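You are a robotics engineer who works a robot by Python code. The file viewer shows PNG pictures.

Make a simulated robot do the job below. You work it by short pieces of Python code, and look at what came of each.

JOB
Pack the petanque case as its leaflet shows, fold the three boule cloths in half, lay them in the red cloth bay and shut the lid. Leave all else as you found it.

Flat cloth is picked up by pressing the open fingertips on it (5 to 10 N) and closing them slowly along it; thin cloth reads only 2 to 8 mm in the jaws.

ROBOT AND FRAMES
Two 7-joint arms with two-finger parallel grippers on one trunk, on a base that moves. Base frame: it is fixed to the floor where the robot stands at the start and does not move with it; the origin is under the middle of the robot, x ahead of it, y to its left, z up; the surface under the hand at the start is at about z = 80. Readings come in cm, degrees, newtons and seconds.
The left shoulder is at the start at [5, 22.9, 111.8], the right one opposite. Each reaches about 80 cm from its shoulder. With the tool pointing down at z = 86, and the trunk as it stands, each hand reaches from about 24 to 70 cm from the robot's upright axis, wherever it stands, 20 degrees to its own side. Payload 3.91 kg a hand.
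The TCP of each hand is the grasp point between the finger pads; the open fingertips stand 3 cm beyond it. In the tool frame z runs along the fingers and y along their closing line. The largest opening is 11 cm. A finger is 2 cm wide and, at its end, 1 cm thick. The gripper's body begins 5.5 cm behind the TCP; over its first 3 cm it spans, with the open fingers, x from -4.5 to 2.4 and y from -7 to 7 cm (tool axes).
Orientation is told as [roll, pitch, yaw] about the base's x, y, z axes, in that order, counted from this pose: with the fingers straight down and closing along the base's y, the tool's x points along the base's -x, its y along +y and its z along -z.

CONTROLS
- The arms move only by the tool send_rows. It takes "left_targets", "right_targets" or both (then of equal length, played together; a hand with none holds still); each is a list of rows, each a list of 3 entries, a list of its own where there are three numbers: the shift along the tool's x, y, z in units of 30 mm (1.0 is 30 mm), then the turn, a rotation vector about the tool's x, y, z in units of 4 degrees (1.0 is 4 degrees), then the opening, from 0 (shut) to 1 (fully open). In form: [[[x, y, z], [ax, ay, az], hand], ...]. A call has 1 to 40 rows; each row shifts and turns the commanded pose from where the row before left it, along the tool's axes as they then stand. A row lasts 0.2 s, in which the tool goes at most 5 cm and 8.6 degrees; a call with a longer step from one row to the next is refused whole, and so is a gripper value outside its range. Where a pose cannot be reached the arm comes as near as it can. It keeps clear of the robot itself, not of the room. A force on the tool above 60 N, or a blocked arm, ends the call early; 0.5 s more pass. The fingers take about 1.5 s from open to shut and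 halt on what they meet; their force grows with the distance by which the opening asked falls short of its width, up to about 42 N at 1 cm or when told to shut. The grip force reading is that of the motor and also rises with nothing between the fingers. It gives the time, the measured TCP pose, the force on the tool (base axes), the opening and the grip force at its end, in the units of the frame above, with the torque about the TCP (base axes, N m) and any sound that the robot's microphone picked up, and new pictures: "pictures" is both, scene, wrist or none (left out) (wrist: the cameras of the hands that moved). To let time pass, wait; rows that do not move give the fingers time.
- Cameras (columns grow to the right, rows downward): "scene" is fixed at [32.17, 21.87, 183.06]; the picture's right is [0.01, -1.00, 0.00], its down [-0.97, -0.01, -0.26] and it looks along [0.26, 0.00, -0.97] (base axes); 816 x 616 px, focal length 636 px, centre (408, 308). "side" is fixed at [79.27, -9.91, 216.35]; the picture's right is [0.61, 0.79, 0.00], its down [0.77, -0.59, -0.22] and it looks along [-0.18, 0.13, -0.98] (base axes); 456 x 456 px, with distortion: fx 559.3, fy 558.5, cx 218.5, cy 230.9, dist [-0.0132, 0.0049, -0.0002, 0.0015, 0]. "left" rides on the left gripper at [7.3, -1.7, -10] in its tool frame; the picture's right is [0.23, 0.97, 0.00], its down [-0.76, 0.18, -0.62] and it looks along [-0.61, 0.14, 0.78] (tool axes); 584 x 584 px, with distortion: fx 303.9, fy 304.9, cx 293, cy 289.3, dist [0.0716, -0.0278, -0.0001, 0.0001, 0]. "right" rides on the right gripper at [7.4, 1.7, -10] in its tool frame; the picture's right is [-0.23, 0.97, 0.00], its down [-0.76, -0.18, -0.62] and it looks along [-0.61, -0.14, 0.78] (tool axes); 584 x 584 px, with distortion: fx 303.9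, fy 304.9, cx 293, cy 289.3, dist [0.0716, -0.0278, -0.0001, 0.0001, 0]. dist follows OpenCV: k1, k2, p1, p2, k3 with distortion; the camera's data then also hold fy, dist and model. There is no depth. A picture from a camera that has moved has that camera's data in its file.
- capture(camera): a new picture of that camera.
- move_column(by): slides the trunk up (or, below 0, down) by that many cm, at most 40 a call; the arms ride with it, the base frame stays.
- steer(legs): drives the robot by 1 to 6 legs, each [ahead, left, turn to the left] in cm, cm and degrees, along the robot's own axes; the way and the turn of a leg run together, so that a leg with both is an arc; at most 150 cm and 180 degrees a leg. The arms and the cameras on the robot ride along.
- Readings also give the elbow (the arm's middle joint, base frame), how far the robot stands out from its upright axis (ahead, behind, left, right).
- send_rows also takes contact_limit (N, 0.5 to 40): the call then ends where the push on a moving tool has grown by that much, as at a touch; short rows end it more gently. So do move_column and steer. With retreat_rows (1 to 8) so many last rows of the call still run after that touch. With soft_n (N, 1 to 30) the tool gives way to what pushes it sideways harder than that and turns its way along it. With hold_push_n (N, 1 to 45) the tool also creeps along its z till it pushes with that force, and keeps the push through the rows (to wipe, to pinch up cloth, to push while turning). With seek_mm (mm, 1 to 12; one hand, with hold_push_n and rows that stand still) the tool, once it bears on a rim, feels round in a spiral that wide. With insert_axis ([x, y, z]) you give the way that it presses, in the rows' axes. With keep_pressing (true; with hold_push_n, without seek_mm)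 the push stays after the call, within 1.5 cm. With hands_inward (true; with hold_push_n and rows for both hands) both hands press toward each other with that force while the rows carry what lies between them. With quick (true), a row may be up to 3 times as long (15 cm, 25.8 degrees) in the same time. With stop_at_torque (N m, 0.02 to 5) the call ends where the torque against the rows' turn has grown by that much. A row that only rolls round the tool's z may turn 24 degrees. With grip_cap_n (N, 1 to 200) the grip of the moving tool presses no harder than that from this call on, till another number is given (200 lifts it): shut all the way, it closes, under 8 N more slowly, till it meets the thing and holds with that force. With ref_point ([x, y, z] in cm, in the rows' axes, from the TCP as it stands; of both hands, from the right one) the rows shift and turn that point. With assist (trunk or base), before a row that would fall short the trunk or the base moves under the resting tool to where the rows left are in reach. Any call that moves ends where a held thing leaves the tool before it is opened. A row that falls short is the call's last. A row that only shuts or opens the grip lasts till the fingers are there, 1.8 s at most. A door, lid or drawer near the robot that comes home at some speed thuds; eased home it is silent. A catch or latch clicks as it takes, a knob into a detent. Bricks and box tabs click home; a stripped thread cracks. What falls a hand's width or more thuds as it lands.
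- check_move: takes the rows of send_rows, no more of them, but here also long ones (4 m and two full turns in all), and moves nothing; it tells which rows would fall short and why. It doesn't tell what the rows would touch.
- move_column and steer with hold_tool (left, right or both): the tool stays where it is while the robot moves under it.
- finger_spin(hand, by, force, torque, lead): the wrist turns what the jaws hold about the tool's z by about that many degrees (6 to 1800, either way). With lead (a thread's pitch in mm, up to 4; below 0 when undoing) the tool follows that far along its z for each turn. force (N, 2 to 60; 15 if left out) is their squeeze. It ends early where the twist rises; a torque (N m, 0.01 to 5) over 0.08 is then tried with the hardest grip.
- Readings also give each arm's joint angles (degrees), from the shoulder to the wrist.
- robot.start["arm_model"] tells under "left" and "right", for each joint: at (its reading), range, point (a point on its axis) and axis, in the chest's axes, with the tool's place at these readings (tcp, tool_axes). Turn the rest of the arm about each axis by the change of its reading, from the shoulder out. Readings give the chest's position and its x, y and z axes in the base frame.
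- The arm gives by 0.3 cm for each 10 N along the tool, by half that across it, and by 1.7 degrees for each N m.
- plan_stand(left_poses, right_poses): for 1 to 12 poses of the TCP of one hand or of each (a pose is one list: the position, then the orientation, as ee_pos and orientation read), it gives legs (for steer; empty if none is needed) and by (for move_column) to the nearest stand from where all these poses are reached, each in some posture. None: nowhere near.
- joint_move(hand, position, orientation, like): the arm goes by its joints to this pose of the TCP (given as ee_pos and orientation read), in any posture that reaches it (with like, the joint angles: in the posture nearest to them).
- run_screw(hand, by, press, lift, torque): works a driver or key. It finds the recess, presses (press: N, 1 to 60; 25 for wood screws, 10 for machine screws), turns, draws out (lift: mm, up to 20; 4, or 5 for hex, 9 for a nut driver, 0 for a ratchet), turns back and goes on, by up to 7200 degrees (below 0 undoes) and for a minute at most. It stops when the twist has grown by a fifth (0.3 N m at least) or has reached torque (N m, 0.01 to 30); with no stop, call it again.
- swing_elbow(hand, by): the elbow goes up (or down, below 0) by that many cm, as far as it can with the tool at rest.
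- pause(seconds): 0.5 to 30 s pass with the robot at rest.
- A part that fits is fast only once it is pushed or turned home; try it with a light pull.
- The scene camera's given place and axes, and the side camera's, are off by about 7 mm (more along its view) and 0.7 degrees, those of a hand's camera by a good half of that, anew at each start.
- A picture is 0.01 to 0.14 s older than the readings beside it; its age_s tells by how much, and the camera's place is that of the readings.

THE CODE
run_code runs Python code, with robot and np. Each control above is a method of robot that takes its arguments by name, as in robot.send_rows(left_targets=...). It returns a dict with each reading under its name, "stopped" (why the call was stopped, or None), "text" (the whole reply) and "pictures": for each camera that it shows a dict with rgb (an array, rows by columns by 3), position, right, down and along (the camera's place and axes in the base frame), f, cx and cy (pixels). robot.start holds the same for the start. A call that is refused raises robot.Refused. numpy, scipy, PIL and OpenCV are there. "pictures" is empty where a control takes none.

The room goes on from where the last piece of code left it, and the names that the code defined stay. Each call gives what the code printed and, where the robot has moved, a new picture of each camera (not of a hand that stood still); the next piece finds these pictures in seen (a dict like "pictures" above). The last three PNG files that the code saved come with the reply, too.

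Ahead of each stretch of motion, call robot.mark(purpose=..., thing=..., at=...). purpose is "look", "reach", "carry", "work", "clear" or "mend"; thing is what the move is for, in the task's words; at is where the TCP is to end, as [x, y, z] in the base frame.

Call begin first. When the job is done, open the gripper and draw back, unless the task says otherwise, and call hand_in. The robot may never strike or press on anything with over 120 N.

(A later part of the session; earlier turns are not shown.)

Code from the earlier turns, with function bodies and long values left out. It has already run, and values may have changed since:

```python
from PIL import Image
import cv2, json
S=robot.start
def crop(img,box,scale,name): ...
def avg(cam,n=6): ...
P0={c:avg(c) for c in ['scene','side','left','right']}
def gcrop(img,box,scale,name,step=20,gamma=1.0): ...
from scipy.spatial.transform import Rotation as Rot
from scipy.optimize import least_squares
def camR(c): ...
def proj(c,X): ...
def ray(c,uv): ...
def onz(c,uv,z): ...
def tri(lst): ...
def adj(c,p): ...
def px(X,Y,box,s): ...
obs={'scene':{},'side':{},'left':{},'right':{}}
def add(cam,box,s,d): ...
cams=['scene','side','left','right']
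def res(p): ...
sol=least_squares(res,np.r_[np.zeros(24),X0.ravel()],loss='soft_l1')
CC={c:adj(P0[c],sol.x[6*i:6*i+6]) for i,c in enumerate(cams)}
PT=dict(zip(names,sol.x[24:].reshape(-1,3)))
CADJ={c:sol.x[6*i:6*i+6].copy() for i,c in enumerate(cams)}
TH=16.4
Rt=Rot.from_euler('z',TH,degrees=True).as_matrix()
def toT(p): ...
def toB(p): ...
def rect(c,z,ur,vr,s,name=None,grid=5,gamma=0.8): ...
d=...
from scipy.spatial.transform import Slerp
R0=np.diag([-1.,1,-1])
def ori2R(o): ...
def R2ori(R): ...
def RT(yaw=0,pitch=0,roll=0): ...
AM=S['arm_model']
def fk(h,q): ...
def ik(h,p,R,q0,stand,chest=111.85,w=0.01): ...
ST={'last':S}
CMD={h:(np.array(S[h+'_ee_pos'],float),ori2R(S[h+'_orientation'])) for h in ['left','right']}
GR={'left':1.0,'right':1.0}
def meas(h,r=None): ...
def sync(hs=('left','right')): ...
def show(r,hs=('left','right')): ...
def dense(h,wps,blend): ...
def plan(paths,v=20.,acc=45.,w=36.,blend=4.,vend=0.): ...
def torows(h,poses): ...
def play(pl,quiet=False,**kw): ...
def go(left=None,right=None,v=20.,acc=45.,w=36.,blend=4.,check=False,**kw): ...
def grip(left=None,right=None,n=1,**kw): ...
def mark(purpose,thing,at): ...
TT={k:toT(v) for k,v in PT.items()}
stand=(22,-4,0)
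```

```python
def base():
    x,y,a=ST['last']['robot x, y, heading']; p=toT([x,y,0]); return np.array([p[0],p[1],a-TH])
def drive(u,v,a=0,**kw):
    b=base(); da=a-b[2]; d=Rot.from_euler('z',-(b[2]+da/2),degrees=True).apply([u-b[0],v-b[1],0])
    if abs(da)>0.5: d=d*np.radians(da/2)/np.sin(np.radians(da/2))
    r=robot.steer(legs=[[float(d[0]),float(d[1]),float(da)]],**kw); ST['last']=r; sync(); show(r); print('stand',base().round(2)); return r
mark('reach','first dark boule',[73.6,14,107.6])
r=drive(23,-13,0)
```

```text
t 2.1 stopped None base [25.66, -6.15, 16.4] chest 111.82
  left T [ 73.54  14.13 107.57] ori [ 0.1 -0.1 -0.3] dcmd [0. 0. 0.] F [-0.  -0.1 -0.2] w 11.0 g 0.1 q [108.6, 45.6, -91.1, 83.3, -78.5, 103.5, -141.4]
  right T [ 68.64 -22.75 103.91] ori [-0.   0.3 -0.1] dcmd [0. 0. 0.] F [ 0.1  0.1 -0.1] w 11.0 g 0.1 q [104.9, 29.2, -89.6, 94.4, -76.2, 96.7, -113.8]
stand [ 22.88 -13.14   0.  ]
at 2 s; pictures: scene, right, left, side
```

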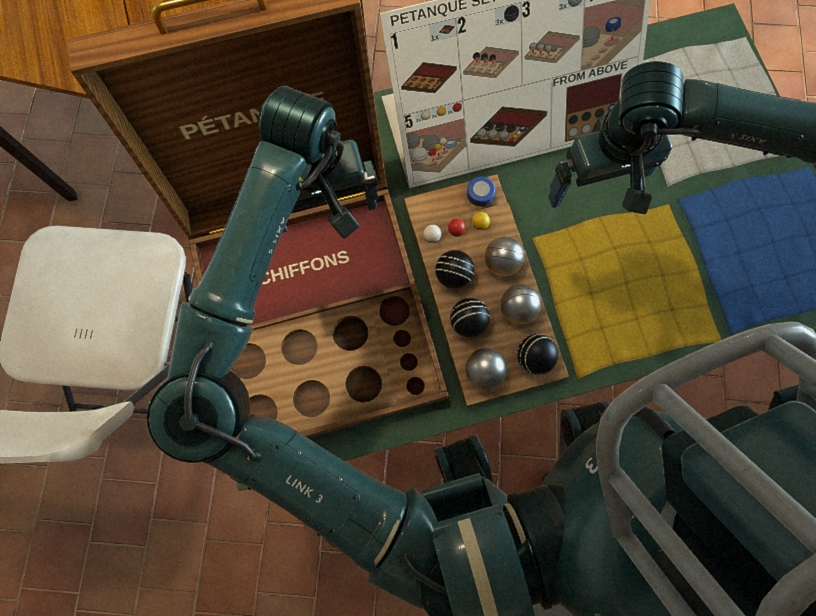

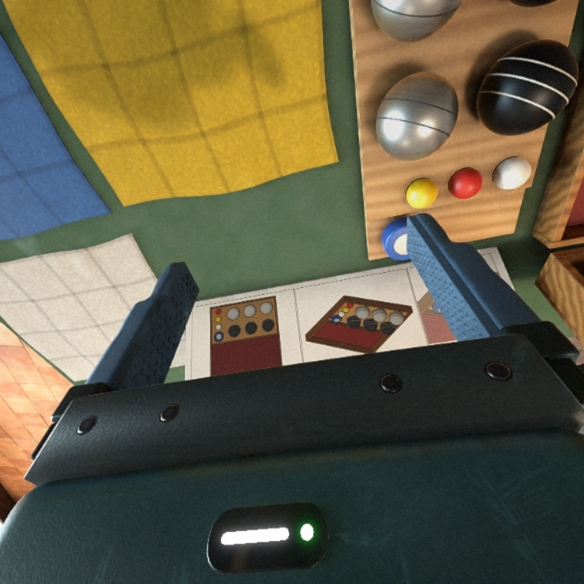

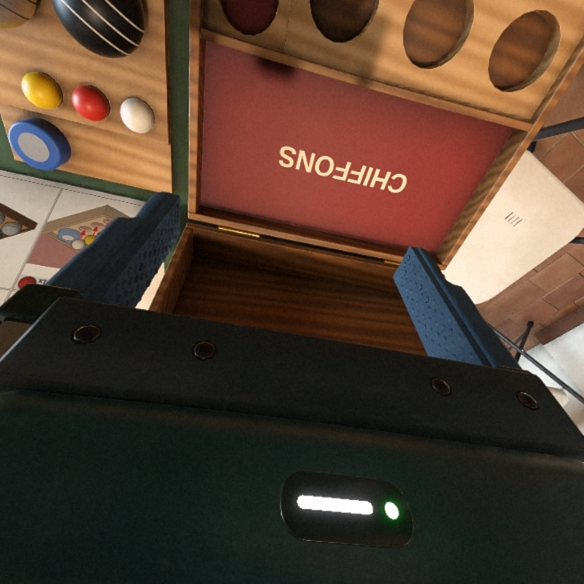

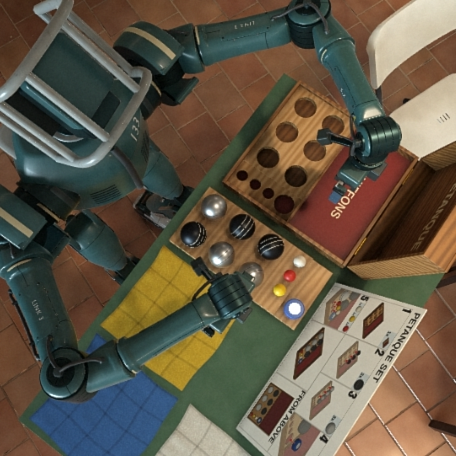

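```python
from PIL import ImageDraw
def cam(c,p=None): return adj(p or seen[c],CADJ[c])
def overlay(c,name,pts=None,circles=(),box=None,s=2.5,gamma=0.8):
    H,W=c['rgb'].shape[:2]; box=box or (0,0,W,min(H,400) if W==584 else H)
    im=gcrop(c['rgb'],box,s,None,gamma=gamma); d=ImageDraw.Draw(im)
    f=lambda q:((q-np.array(box[:2])+0.5)*s)
    for k,p in (pts or {}).items():
        if (toB(p)-c['position'])@c['along']<3: continue
        x,y=f(proj(c,toB(p))[0]); d.line([(x-5,y),(x+5,y)],fill=(255,0,255)); d.line([(x,y-5),(x,y+5)],fill=(255,0,255)); d.text((x+4,y+2),k,fill=(255,0,255))
    for p,r,sph in circles:
        a=np.linspace(0,2*np.pi,48); p=toB(p)
        if (p-c['position'])@c['along']<3: continue
        if sph:
            n=p-c['position']; L=np.linalg.norm(n); n/=L; e1=np.cross(n,[0.3,0.5,0.1]); e1/=np.linalg.norm(e1); e2=np.cross(n,e1); p=p-n*r*r/L; r=r*np.sqrt(1-r*r/L/L)
        else: e1,e2=np.eye(3)[:2]
        q=f(proj(c,p+r*np.outer(np.cos(a),e1)+r*np.outer(np.sin(a),e2)))
        for x,y in q: d.ellipse([x-1,y-1,x+1,y+1],fill=(0,255,0))
    im.save(name); return im
def allc(): return [(TT[k],3.2,1) for k in ['K1','K2','K3','S1','S2','S3']]+[(TT[k],1.5,1) for k in ['jw','jr','jy']]+[(TT[k],2.87,0) for k in ['B1','B2','B3','F1','F2','F3']]+[(TT['T'],2.5,0),(TT['tape'],2.4,0)]+[(TT[k],1.42,0) for k in ['J1','J2','J3']]
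P1={c:avg(c,4) for c in cams}
overlay(cam('left',P1['left']),'a.png',TT,allc()); overlay(cam('right',P1['right']),'b.png',TT,allc())
go(left=[([69,-1,99],RT(40),9),([68.03,-3.52,93],RT(45),8.6)],right=[([62,-43,104],RT(0)),([60,-48,104],RT(0))],check=True);
```

```text
10 rows: every row is in reach
at 2 s; pictures: scene, side, a.png, b.png
```

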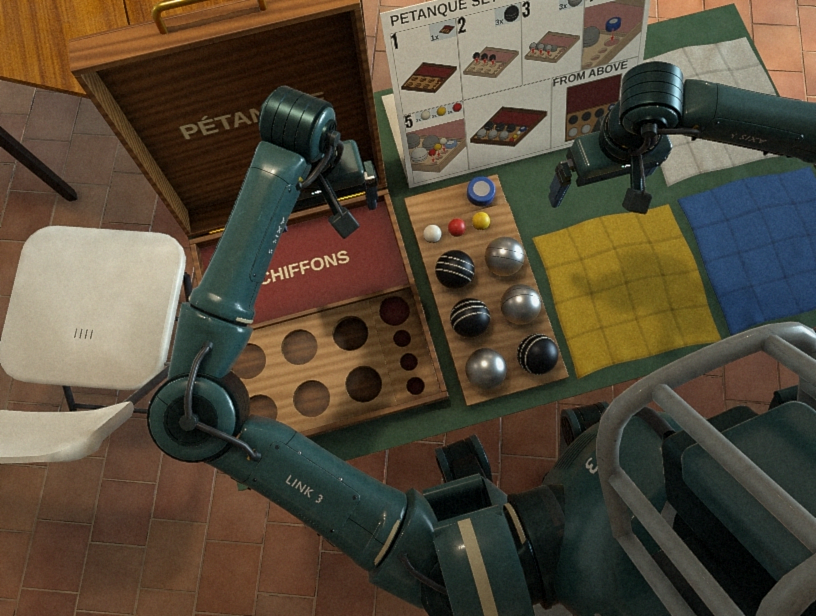

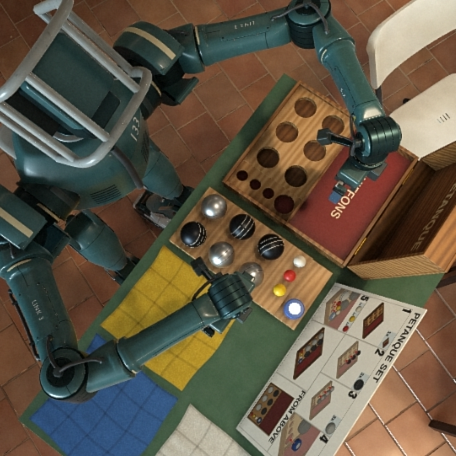

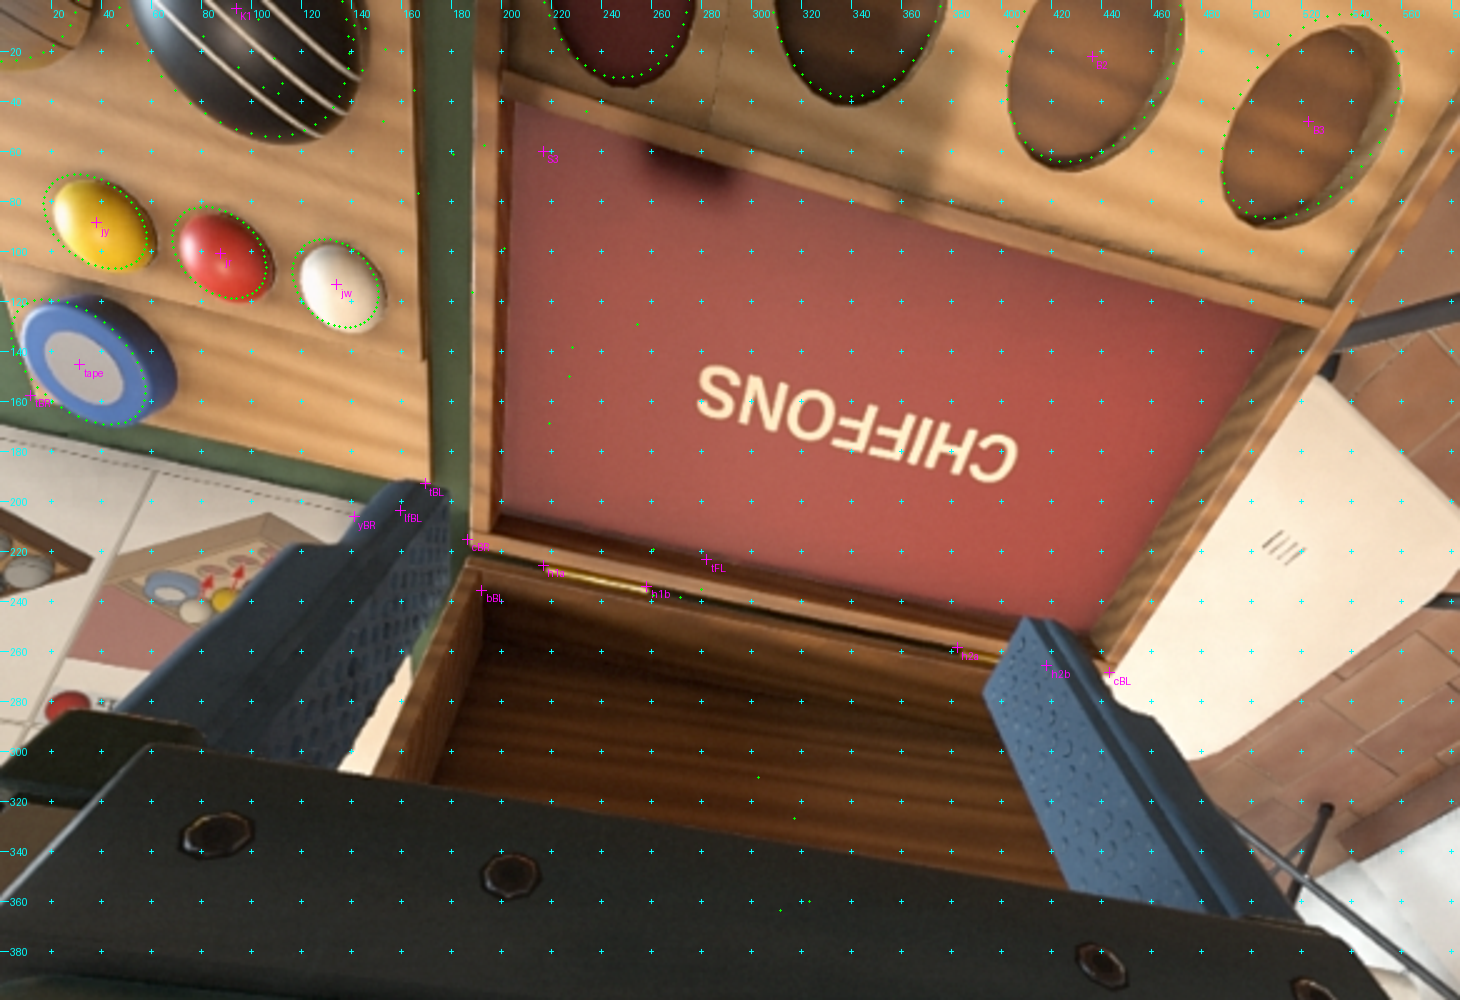

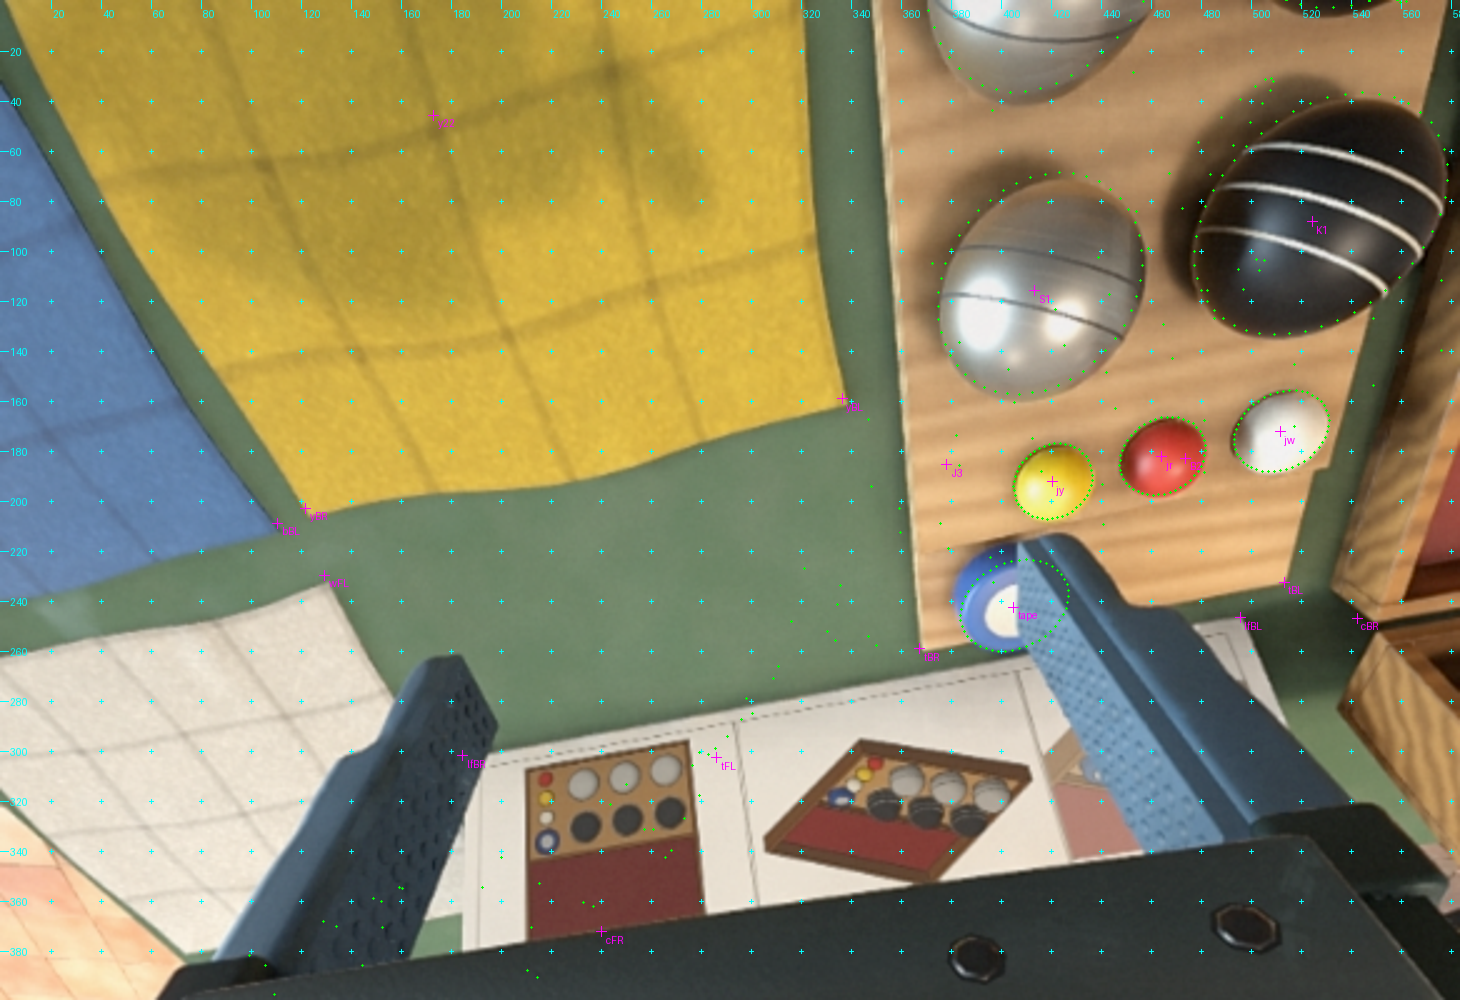

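```python
mark('reach','first dark boule',[68.1,-3.5,93])
r=go(left=[([69,-1,99],RT(40),9),([68.1,-3.5,93],RT(45),8.6)],right=[([62,-43,104],RT(0)),([60,-48,104],RT(0))])
c=cam('left',avg('left',3)); P2=c
overlay(c,'a.png',{},allc())
```

```text
t 4.7 stopped None base [25.61, -6.22, 16.4] chest 111.84
  left T [68.14 -3.53 92.97] ori [ 0.2 -0.1 45.1] dcmd [ 0.04 -0.03 -0.03] F [0.1 0.3 0. ] w 8.7 g 0.0 q [97.2, 29.4, -98.8, 99.1, -84.6, 84.0, -66.1]
  right T [ 60.07 -48.   103.99] ori [ 0.1  0.3 -0.1] dcmd [ 0.07 -0.   -0.01] F [-0.1  0.1  0.2] w 11.0 g 0.1 q [106.5, 75.7, -87.1, 114.6, -77.9, 105.5, -139.2]
  | left joints allow a turn about the tool's z of: [100.0, -240.0]
  | right joints allow a turn about the tool's z of: [310.0, -30.0]
at 5 s; pictures: scene, right, left, side, a.png
```

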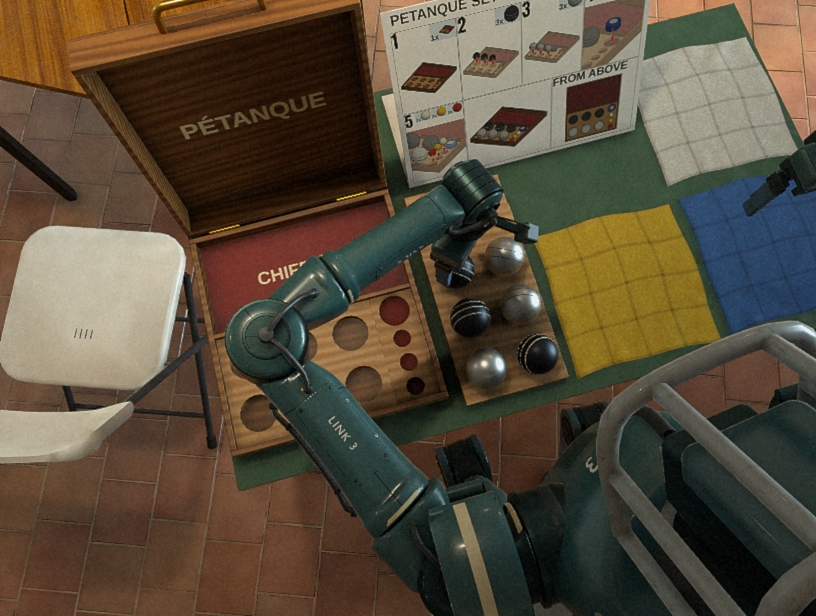

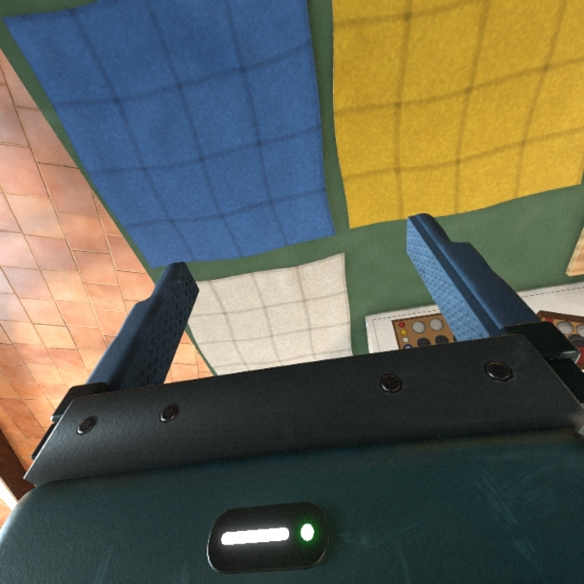

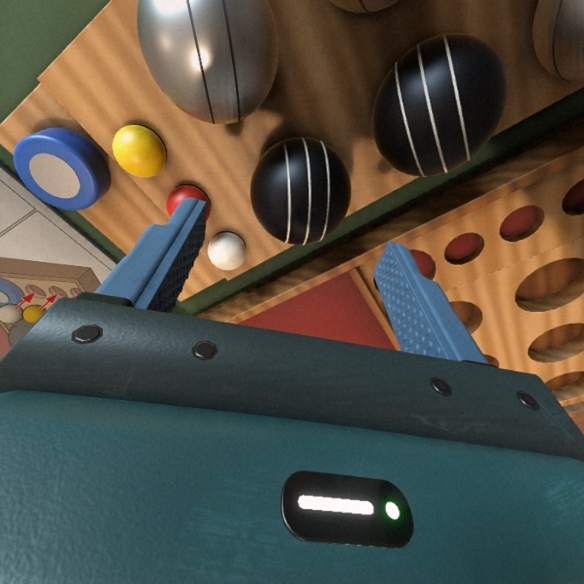

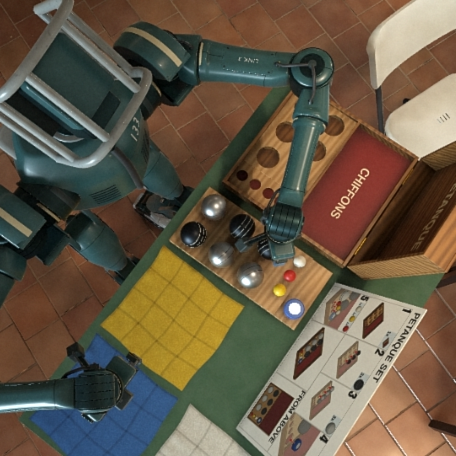

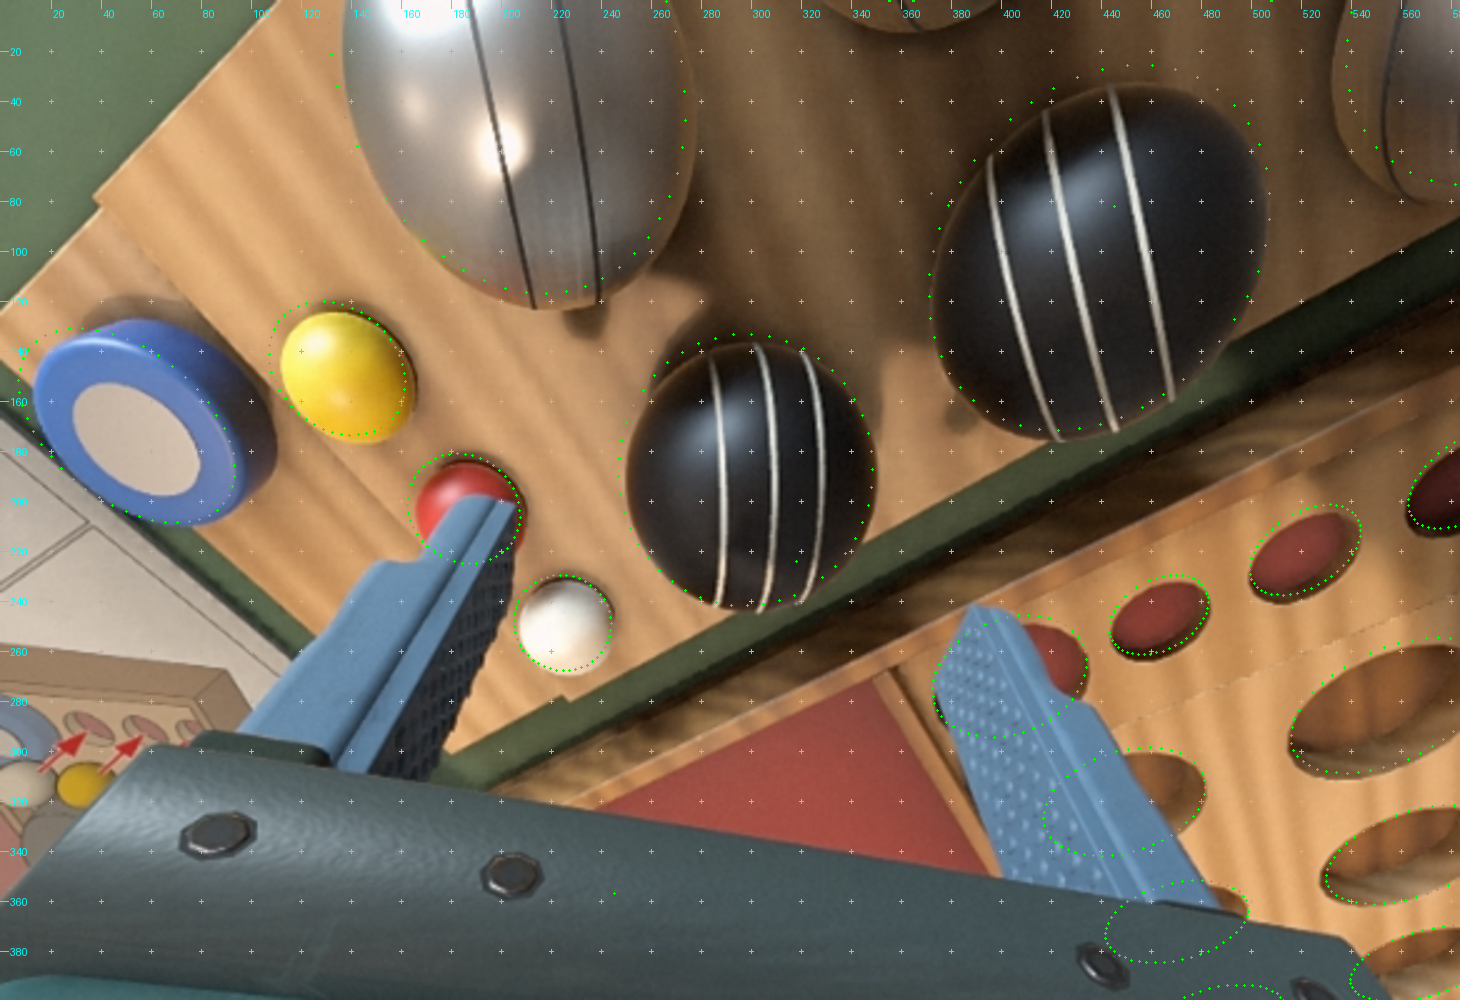

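```python
def fingers(c,h,w,r=None):
    p,R=meas(h,r); out={}
    for sx in (-1,1):
        for sy in (-1,1):
            out['%d%d'%(sx,sy)]=toT(p+R@np.array([sx*1.0,sy*w/2,3.0]))
        
    return out
ims=[]
for c,w,r in [(P2,8.7,None),(cam('left',P0['left']),11,S)]:
    f=fingers(c,'left',w,r)
    ims.append(overlay(c,'t.png',f,box=(130,170,450,310),s=5))
im=Image.new('RGB',(1600,1400)); im.paste(ims[0],(0,0)); im.paste(ims[1],(0,700)); im.save('a.png')
import os; os.remove('t.png')
```

```text
at 5 s; pictures: a.png
```

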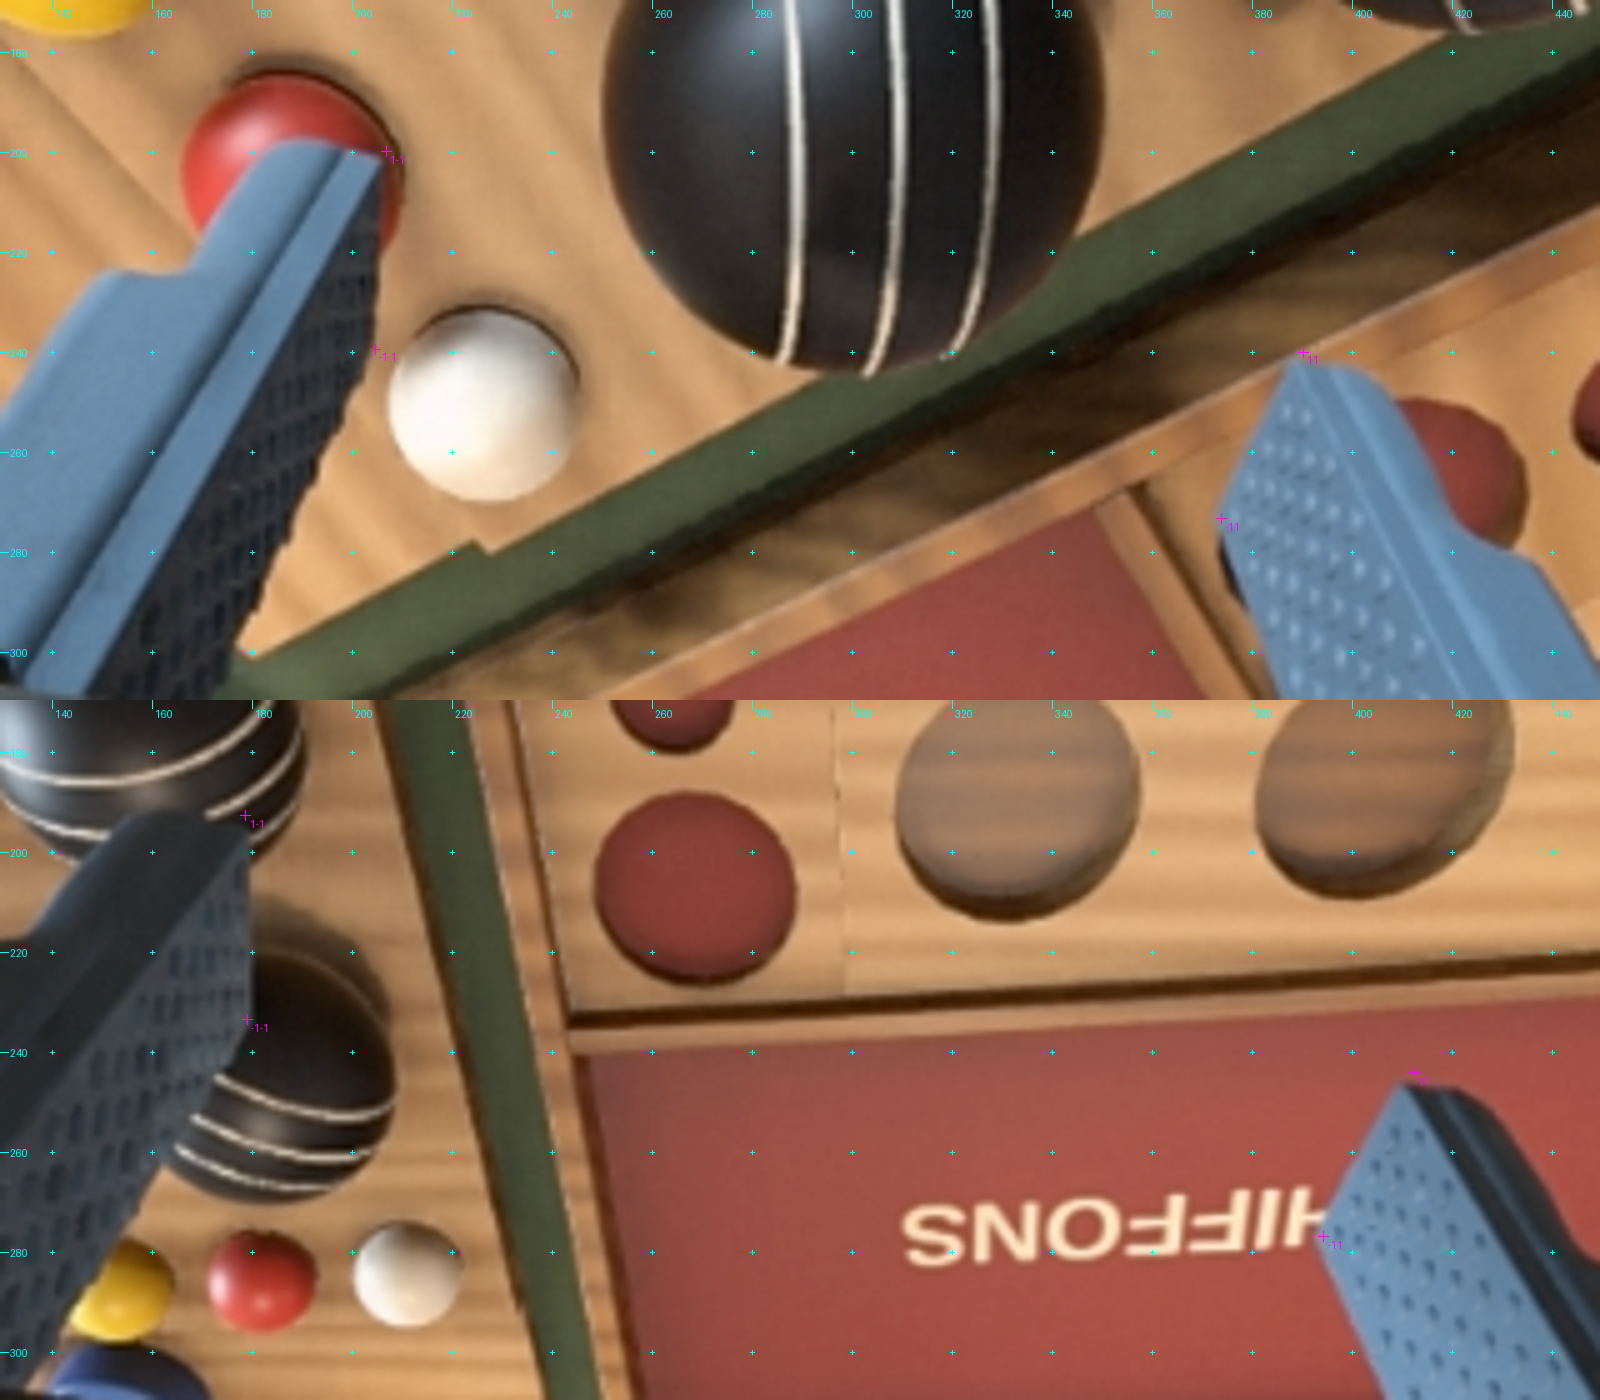

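```python
from scipy.ndimage import map_coordinates, gaussian_filter
def contour(c,p,r,sph,n=60):
    a=np.linspace(0,2*np.pi,n,endpoint=False); p=toB(p)
    if sph:
        nn=p-c['position']; L=np.linalg.norm(nn); nn/=L; e1=np.cross(nn,[0.3,0.5,0.1]); e1/=np.linalg.norm(e1); e2=np.cross(nn,e1); p=p-nn*r*r/L; r=r*np.sqrt(1-r*r/L/L)
    else: e1,e2=np.eye(3)[:2]
    return proj(c,p+r*np.outer(np.cos(a),e1)+r*np.outer(np.sin(a),e2))
def fingermask(c,h,w):
    m=np.zeros(c['rgb'].shape[:2],np.uint8); p,R=c.get('tool') or meas(h)
    for sy in (-1,1):
        pts=[p+R@np.array([x,sy*(w/2+t),z]) for x in (-1.15,1.15) for z,tt in ((3.1,1.1),(-4,2.6)) for t in (-0.1,tt)]
        cv2.fillConvexPoly(m,cv2.convexHull(proj(c,pts).astype(np.int32)),1)
    poly=[(0,300),(60,280),(584,365),(584,584),(0,584)] if h=='left' else [(0,395),(520,320),(584,330),(584,584),(0,584)]
    cv2.fillPoly(m,[np.array(poly,np.int32)],1); return m
def edges(c,p,r,sph,rng=5,mask=None,thr=3.0):
    img=gaussian_filter(np.sqrt(c['rgb'].astype(float))*16,(0.7,0.7,0)); q=contour(c,p,r,sph)
    t=np.roll(q,-1,0)-np.roll(q,1,0); nrm=np.stack([t[:,1],-t[:,0]],1); nrm/=np.linalg.norm(nrm,axis=1)[:,None]
    s=np.arange(-rng,rng+.01,.25); H,W=img.shape[:2]; out=[]
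    for a,nv in zip(q,nrm):
        L=a+np.outer(s,nv)
        if L.min()<1 or L[:,0].max()>W-2 or L[:,1].max()>H-2: continue
        if mask is not None and mask[L[:,1].astype(int),L[:,0].astype(int)].any(): continue
        v=np.stack([map_coordinates(img[...,k],[L[:,1],L[:,0]],order=1) for k in range(3)],1)
        g=np.linalg.norm(np.gradient(gaussian_filter(v,(2,0)),0.25,axis=0),axis=1); k=g.argmax()
        if 0<k<len(s)-1 and g[k]>thr: out.append(L[k])
    return np.array(out).reshape(-1,2)
def cres(c,E,p,r,sph):
    p=toB(p); d=ray(c,E); n=p-c['position']; L=np.linalg.norm(n)
    if sph: return (np.arccos(np.clip(d@n/L,-1,1))-np.arcsin(r/L))*c['f']
    X=onz(c,E,p[2]); return (np.linalg.norm(X[:,:2]-p[:2],axis=1)-r)/L*c['f']
def fitoff(c,circ,mask=None,rngs=(8,4,2.5),fixz=False,verbose=True):
    o=np.zeros(3)
    for rng in rngs:
        Es=[(edges(c,p+o,r,s,rng,mask),p,r,s) for p,r,s in circ if (toB(p)-c['position'])@c['along']>0.55*np.linalg.norm(toB(p)-c['position'])]
        Es=[e for e in Es if len(e[0])>8]
        so=least_squares(lambda o:np.concatenate([cres(c,E,p+o,r,s) for E,p,r,s in Es]+[[o[2]*(300 if fixz else 0.5)]]),o,loss='soft_l1',f_scale=0.5); o=so.x
    if verbose: print('off',o.round(2),'n',len(so.fun),'mad',np.median(np.abs(so.fun)).round(2))
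    return o
m=fingermask(P2,'left',8.7)
o=fitoff(P2,[x for x in allc() if x[1]!=2.4],m)
for k,r in [('K1',3.2),('K2',3.2),('S1',3.2),('jy',1.5),('jw',1.5)]:
    print(k,end=' '); fitoff(P2,[(TT[k]+o,r,1)],m,rngs=(3,2))
```

```text
off [ 0.02  0.31 -0.08] n 514 mad 0.51
K1 off [ 0.01 -0.01 -0.18] n 61 mad 0.47
K2 off [-0.06  0.1  -0.26] n 61 mad 0.28
S1 off [-0.07  0.03  0.34] n 39 mad 0.14
jy off [-0.08 -0.02  0.07] n 61 mad 0.31
jw off [-0.01 -0.06  0.04] n 60 mad 0.18
at 5 s; pictures: none, as the robot has not moved
```

```python
OFF=np.array([0.02,0.28,0])
def at(k,z): return np.array([TT[k][0]+OFF[0],TT[k][1]+OFF[1],z])
mark('reach','first dark boule',at('K1',85.35))
go(left=[(at('K1',90),RT(45),8.4),(at('K1',85.35),RT(45),8.2)],v=12)
r=grip(left=5.2)
if 5.9<r['left_gripper_width']<6.7:
    mark('carry','first dark boule',at('B3',87.6))
    r=go(left=[(at('K1',94.5),RT(45)),(at('B3',94.5),RT(45)),(at('B3',87.6),RT(45))],blend=4)
    c=cam('left',avg('left',3)); overlay(c,'a.png',{},[(p+OFF,r_,s) for p,r_,s in allc()[9:]]+[(toT(meas('left')[0])+[0,0,-1.8],3.2,1)])
```

```text
t 6.2 stopped None base [25.61, -6.22, 16.4] chest 111.84
  left T [68.12 -3.22 85.33] ori [ 0.2  0.  45. ] dcmd [ 0.07  0.01 -0.02] F [ 0.5 -0.   0.1] w 8.4 g 0.0 q [89.5, 28.9, -103.0, 97.6, -92.1, 77.1, -66.0]
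  | left joints allow a turn about the tool's z of: [100.0, -240.0]
t 7.0 stopped None base [25.61, -6.22, 16.4] chest 111.84
  left T [68.1  -3.21 85.34] ori [ 0.2  0.  45. ] dcmd [ 0.06  0.03 -0.01] F [-0.1  0.3  0.3] w 6.4 g 42.1 q [89.5, 28.9, -103.0, 97.7, -92.1, 77.2, -66.0]
  | left joints allow a turn about the tool's z of: [100.0, -240.0]
t 10.6 stopped None base [25.61, -6.22, 16.4] chest 111.85
  left T [62.74 32.93 87.58] ori [-0.1 -0.1 44.9] dcmd [ 0.01  0.05 -0.02] F [ 0.3 -0.2 -5.8] w 6.4 g 42.4 q [92.6, 81.9, -102.3, 100.5, -91.5, 80.2, -116.4]
  | left joints allow a turn about the tool's z of: [50.0, -280.0]
at 11 s; pictures: scene, left, side, a.png
```

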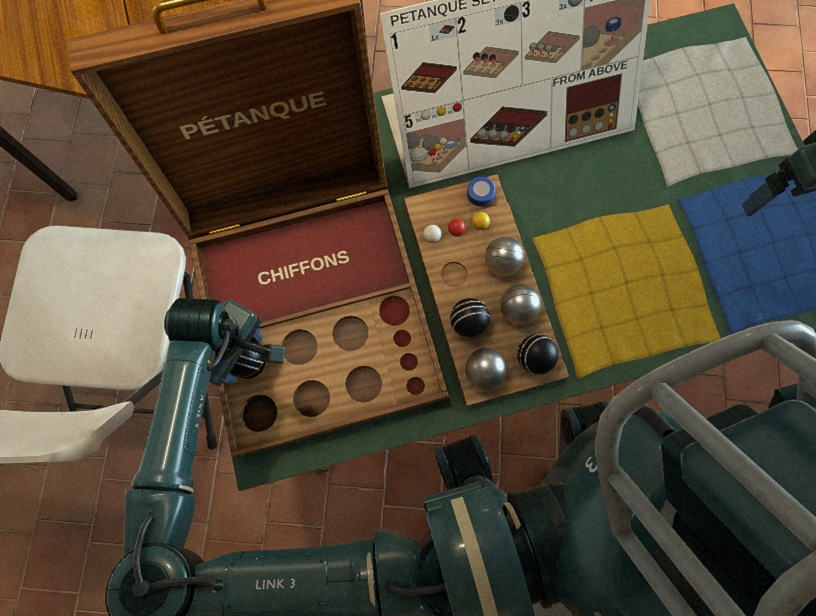

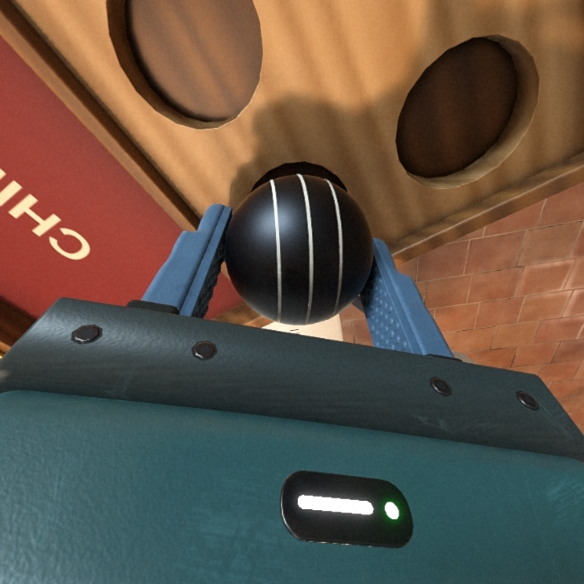

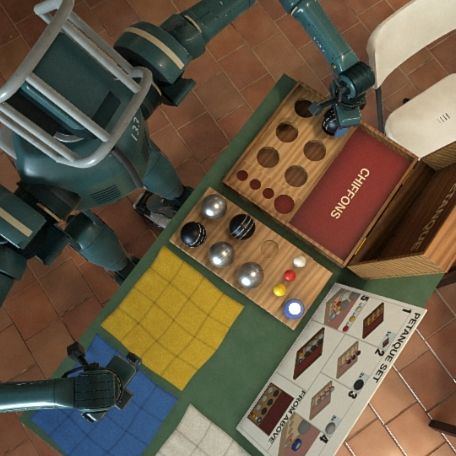

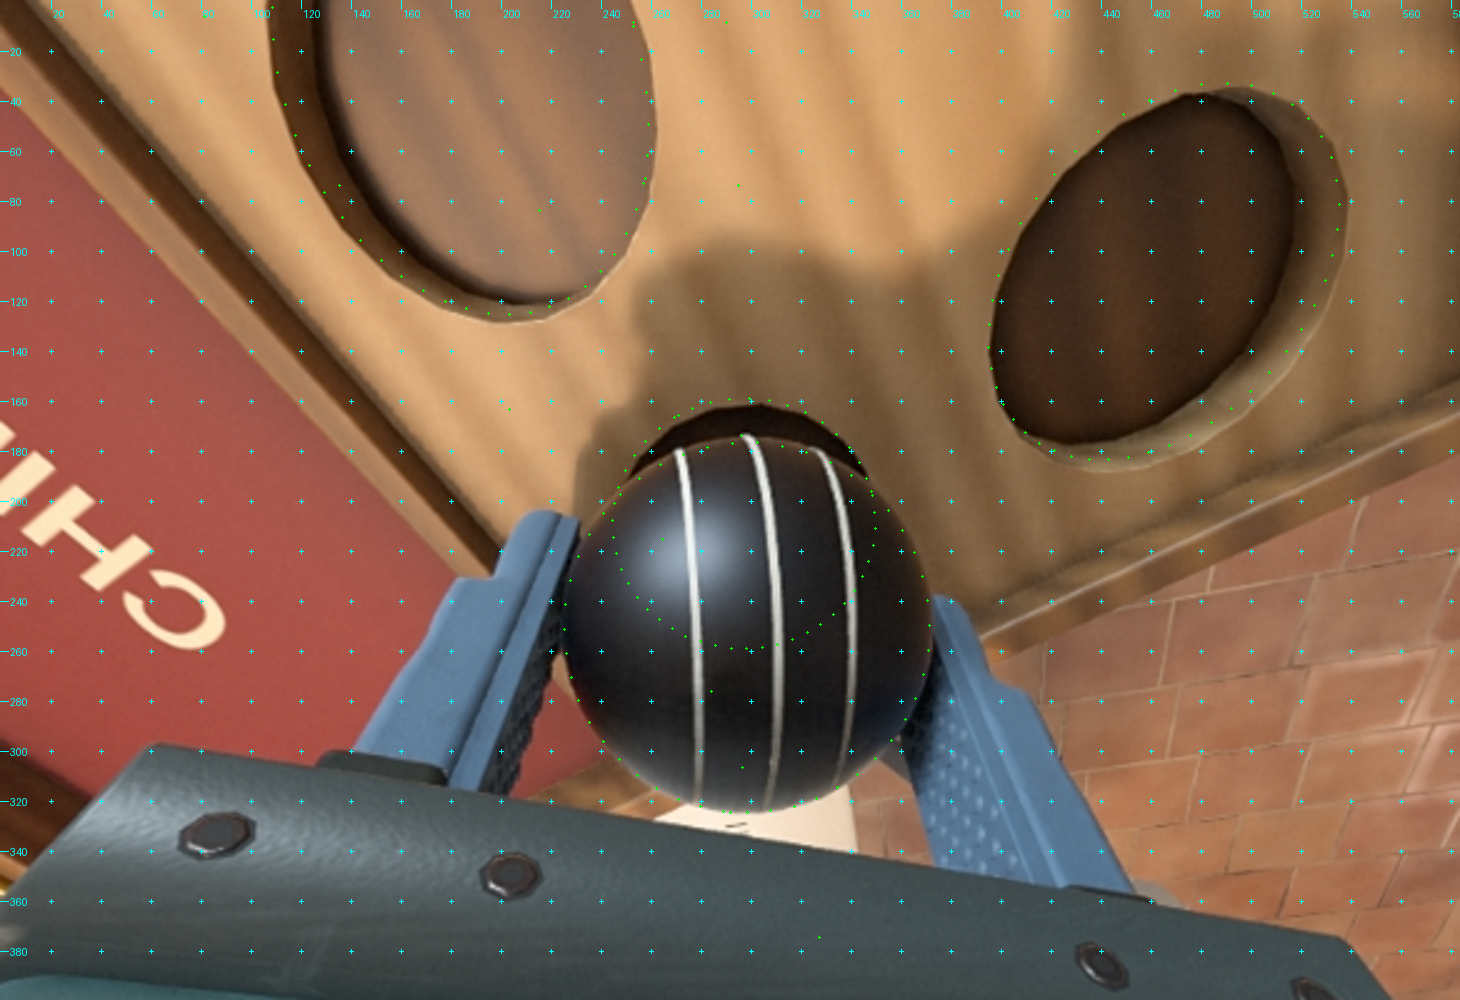

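```python
m=fingermask(c,'left',6.4)
o=fitoff(c,[(TT[k]+OFF,2.87,0) for k in ['B2','F3']],m,rngs=(5,3,2))
OFFB=OFF+np.array([o[0],o[1],0]).clip(-.25,.25)
def atb(k,z): return np.array([TT[k][0]+OFFB[0],TT[k][1]+OFFB[1],z])
mark('carry','first dark boule',atb('B3',85.3))
r=go(left=[(atb('B3',86.6),RT(45)),(atb('B3',84.9),RT(45))],v=2.5,blend=0.5,contact_limit=4)
```

```text
off [0.01 0.09 0.23] n 99 mad 0.45
t 12.5 stopped stopped in row 6 (left hand): the force on the tool changed by as much as was asked; the commanded pose now lies on the row's line, as far along as the tool got base [25.61, -6.22, 16.4] chest 111.84
  left T [62.76 32.97 85.4 ] ori [-0.1 -0.1 45. ] dcmd [0. 0. 0.] F [-0.   0.2 -4.7] w 6.4 g 41.6 q [89.8, 81.2, -103.2, 99.5, -92.3, 76.6, -116.5]
  | left joints allow a turn about the tool's z of: [50.0, -280.0]
  | stopped in row 6 (left hand): the force on the tool changed by as much as was asked; the commanded pose now lies on the row's line, as far along as the tool got
at 13 s; pictures: scene, left, side
```

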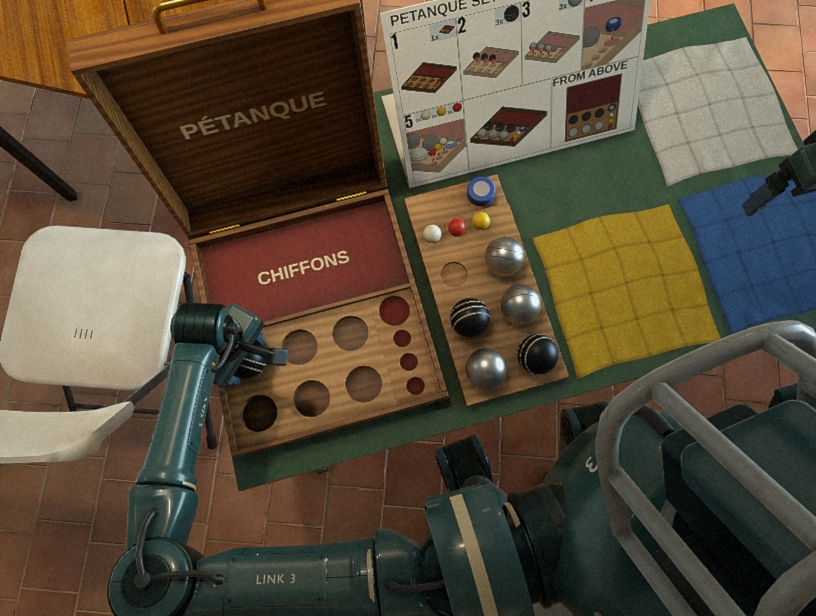

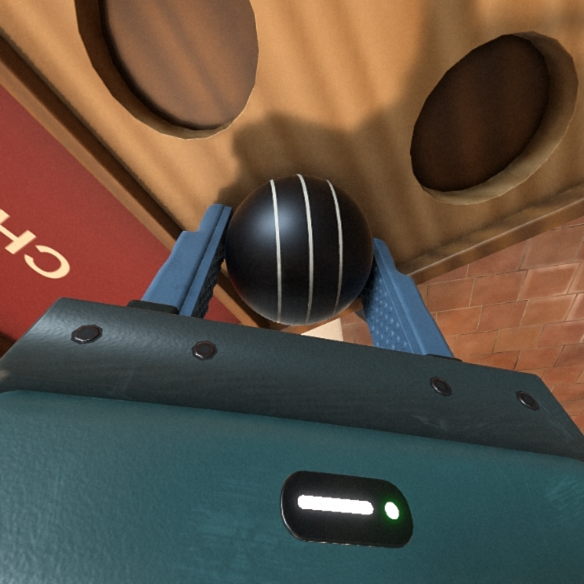

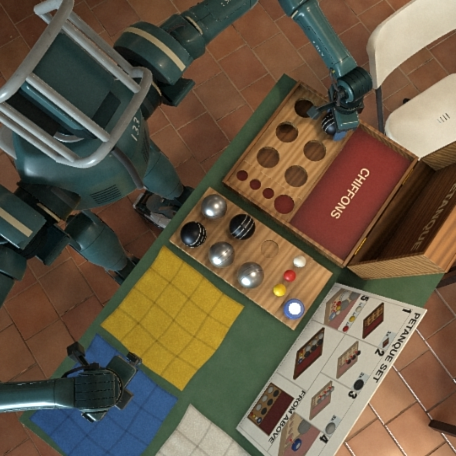

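```python
def release(thing,w=7.1):
    p=toT(CMD['left'][0]); mark('clear',thing,p); return grip(left=w,quiet=True)
def boule(src,dst,thing):
    p=toT(CMD['left'][0]); Y=RT(45)
    mark('reach',thing,at(src,85.4))
    r=go(left=[([p[0],p[1],93.5],Y,7.3),(at(src,93.5),Y,8.4),(at(src,85.4),Y,8.2)],blend=3,quiet=True)
    if r['stopped']: show(r,['left']); return False
    r=grip(left=5.2)
    if not 6.0<r['left_gripper_width']<6.7: return False
    mark('carry',thing,atb(dst,85.3))
    r=go(left=[(at(src,94.5),Y),(atb(dst,94.5),Y),(atb(dst,86.3),Y)],blend=3.5,quiet=True)
    if r['stopped']: show(r,['left']); return False
    r=go(left=[(atb(dst,84.9),Y)],v=2.5,contact_limit=4)
    return True
release('first dark boule')
boule('K2','B2','second dark boule')
```

```text
t 17.3 stopped None base [25.61, -6.22, 16.4] chest 111.87
  left T [59.52 -3.27 85.38] ori [ 0.2  0.  45.1] dcmd [-0.04 -0.04 -0.02] F [-0.4  0.  -0.1] w 6.4 g 41.6 q [87.8, 33.9, -102.2, 117.0, -97.7, 79.1, -51.0]
  | left joints allow a turn about the tool's z of: [120.0, -220.0]
t 21.7 stopped stopped in row 4 (left hand): the force on the tool changed by as much as was asked; the commanded pose now lies on the row's line, as far along as the tool got base [25.61, -6.22, 16.4] chest 111.79
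  left T [62.75 24.57 85.37] ori [ 0.1  0.  44.9] dcmd [0. 0. 0.] F [-0.2 -0.2 -4.9] w 6.4 g 42.2 q [88.6, 75.2, -102.2, 109.2, -94.9, 77.5, -100.5]
  | left joints allow a turn about the tool's z of: [70.0, -270.0]
  | stopped in row 4 (left hand): the force on the tool changed by as much as was asked; the commanded pose now lies on the row's line, as far along as the tool got
at 22 s; pictures: scene, left, side
```

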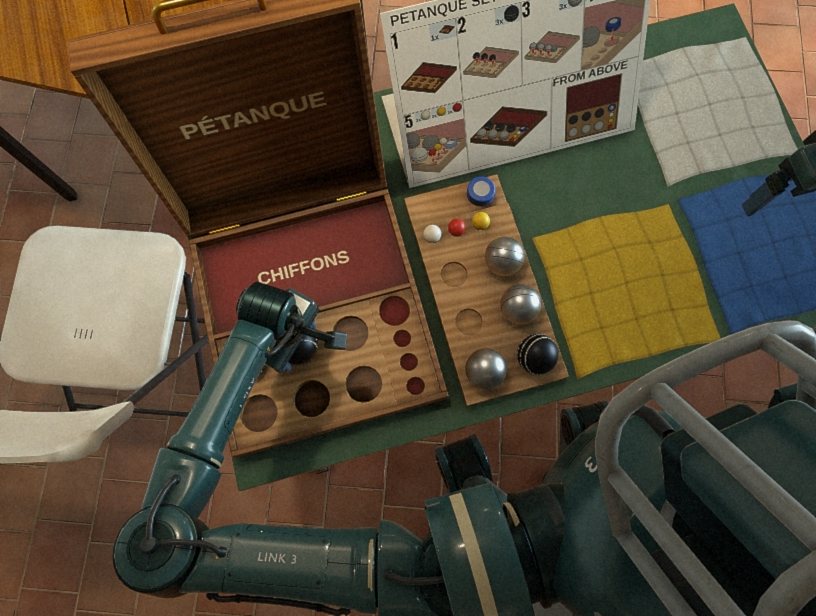

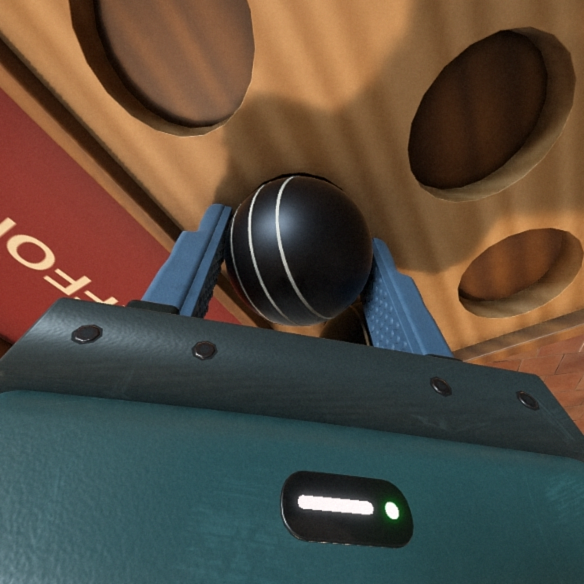

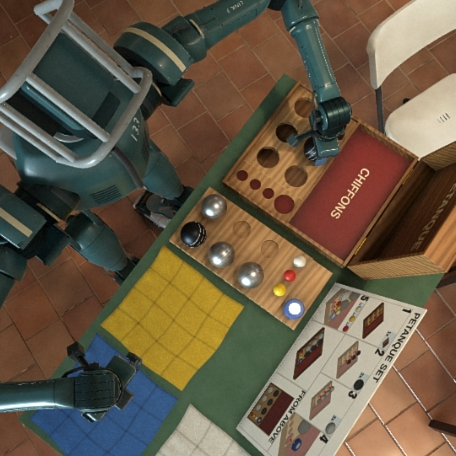

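```python
Y=RT(45); p=toT(CMD['left'][0])
r=go(left=[([p[0],p[1],93.5],Y),(at('K3',93.5),Y),(at('K3',85.4),Y),(at('K3',94.5),Y),(atb('B1',94.5),Y),(atb('B1',86),Y)],check=True)
if 'every row is in reach' in r['text']:
    release('second dark boule')
    boule('K3','B1','third dark boule')
```

```text
26 rows: every row is in reach
t 26.7 stopped None base [25.61, -6.22, 16.4] chest 111.75
  left T [ 51.02 -11.66  85.39] ori [ 0.   0.1 45.1] dcmd [ 0.01  0.06 -0.01] F [0.3 0.  0.1] w 6.4 g 42.5 q [87.5, 16.7, -102.9, 123.0, -99.4, 79.8, -27.6]
  | left joints allow a turn about the tool's z of: [140.0, -210.0]
t 31.4 stopped stopped in row 4 (left hand): the force on the tool changed by as much as was asked; the commanded pose now lies on the row's line, as far along as the tool got base [25.61, -6.22, 16.4] chest 111.74
  left T [62.84 16.17 85.35] ori [-0.  -0.1 45. ] dcmd [0. 0. 0.] F [-0.4 -0.4 -5. ] w 6.4 g 42.4 q [86.6, 65.3, -100.0, 114.6, -97.0, 78.6, -84.9]
  | left joints allow a turn about the tool's z of: [80.0, -250.0]
  | stopped in row 4 (left hand): the force on the tool changed by as much as was asked; the commanded pose now lies on the row's line, as far along as the tool got
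at 31 s; pictures: scene, left, side
```

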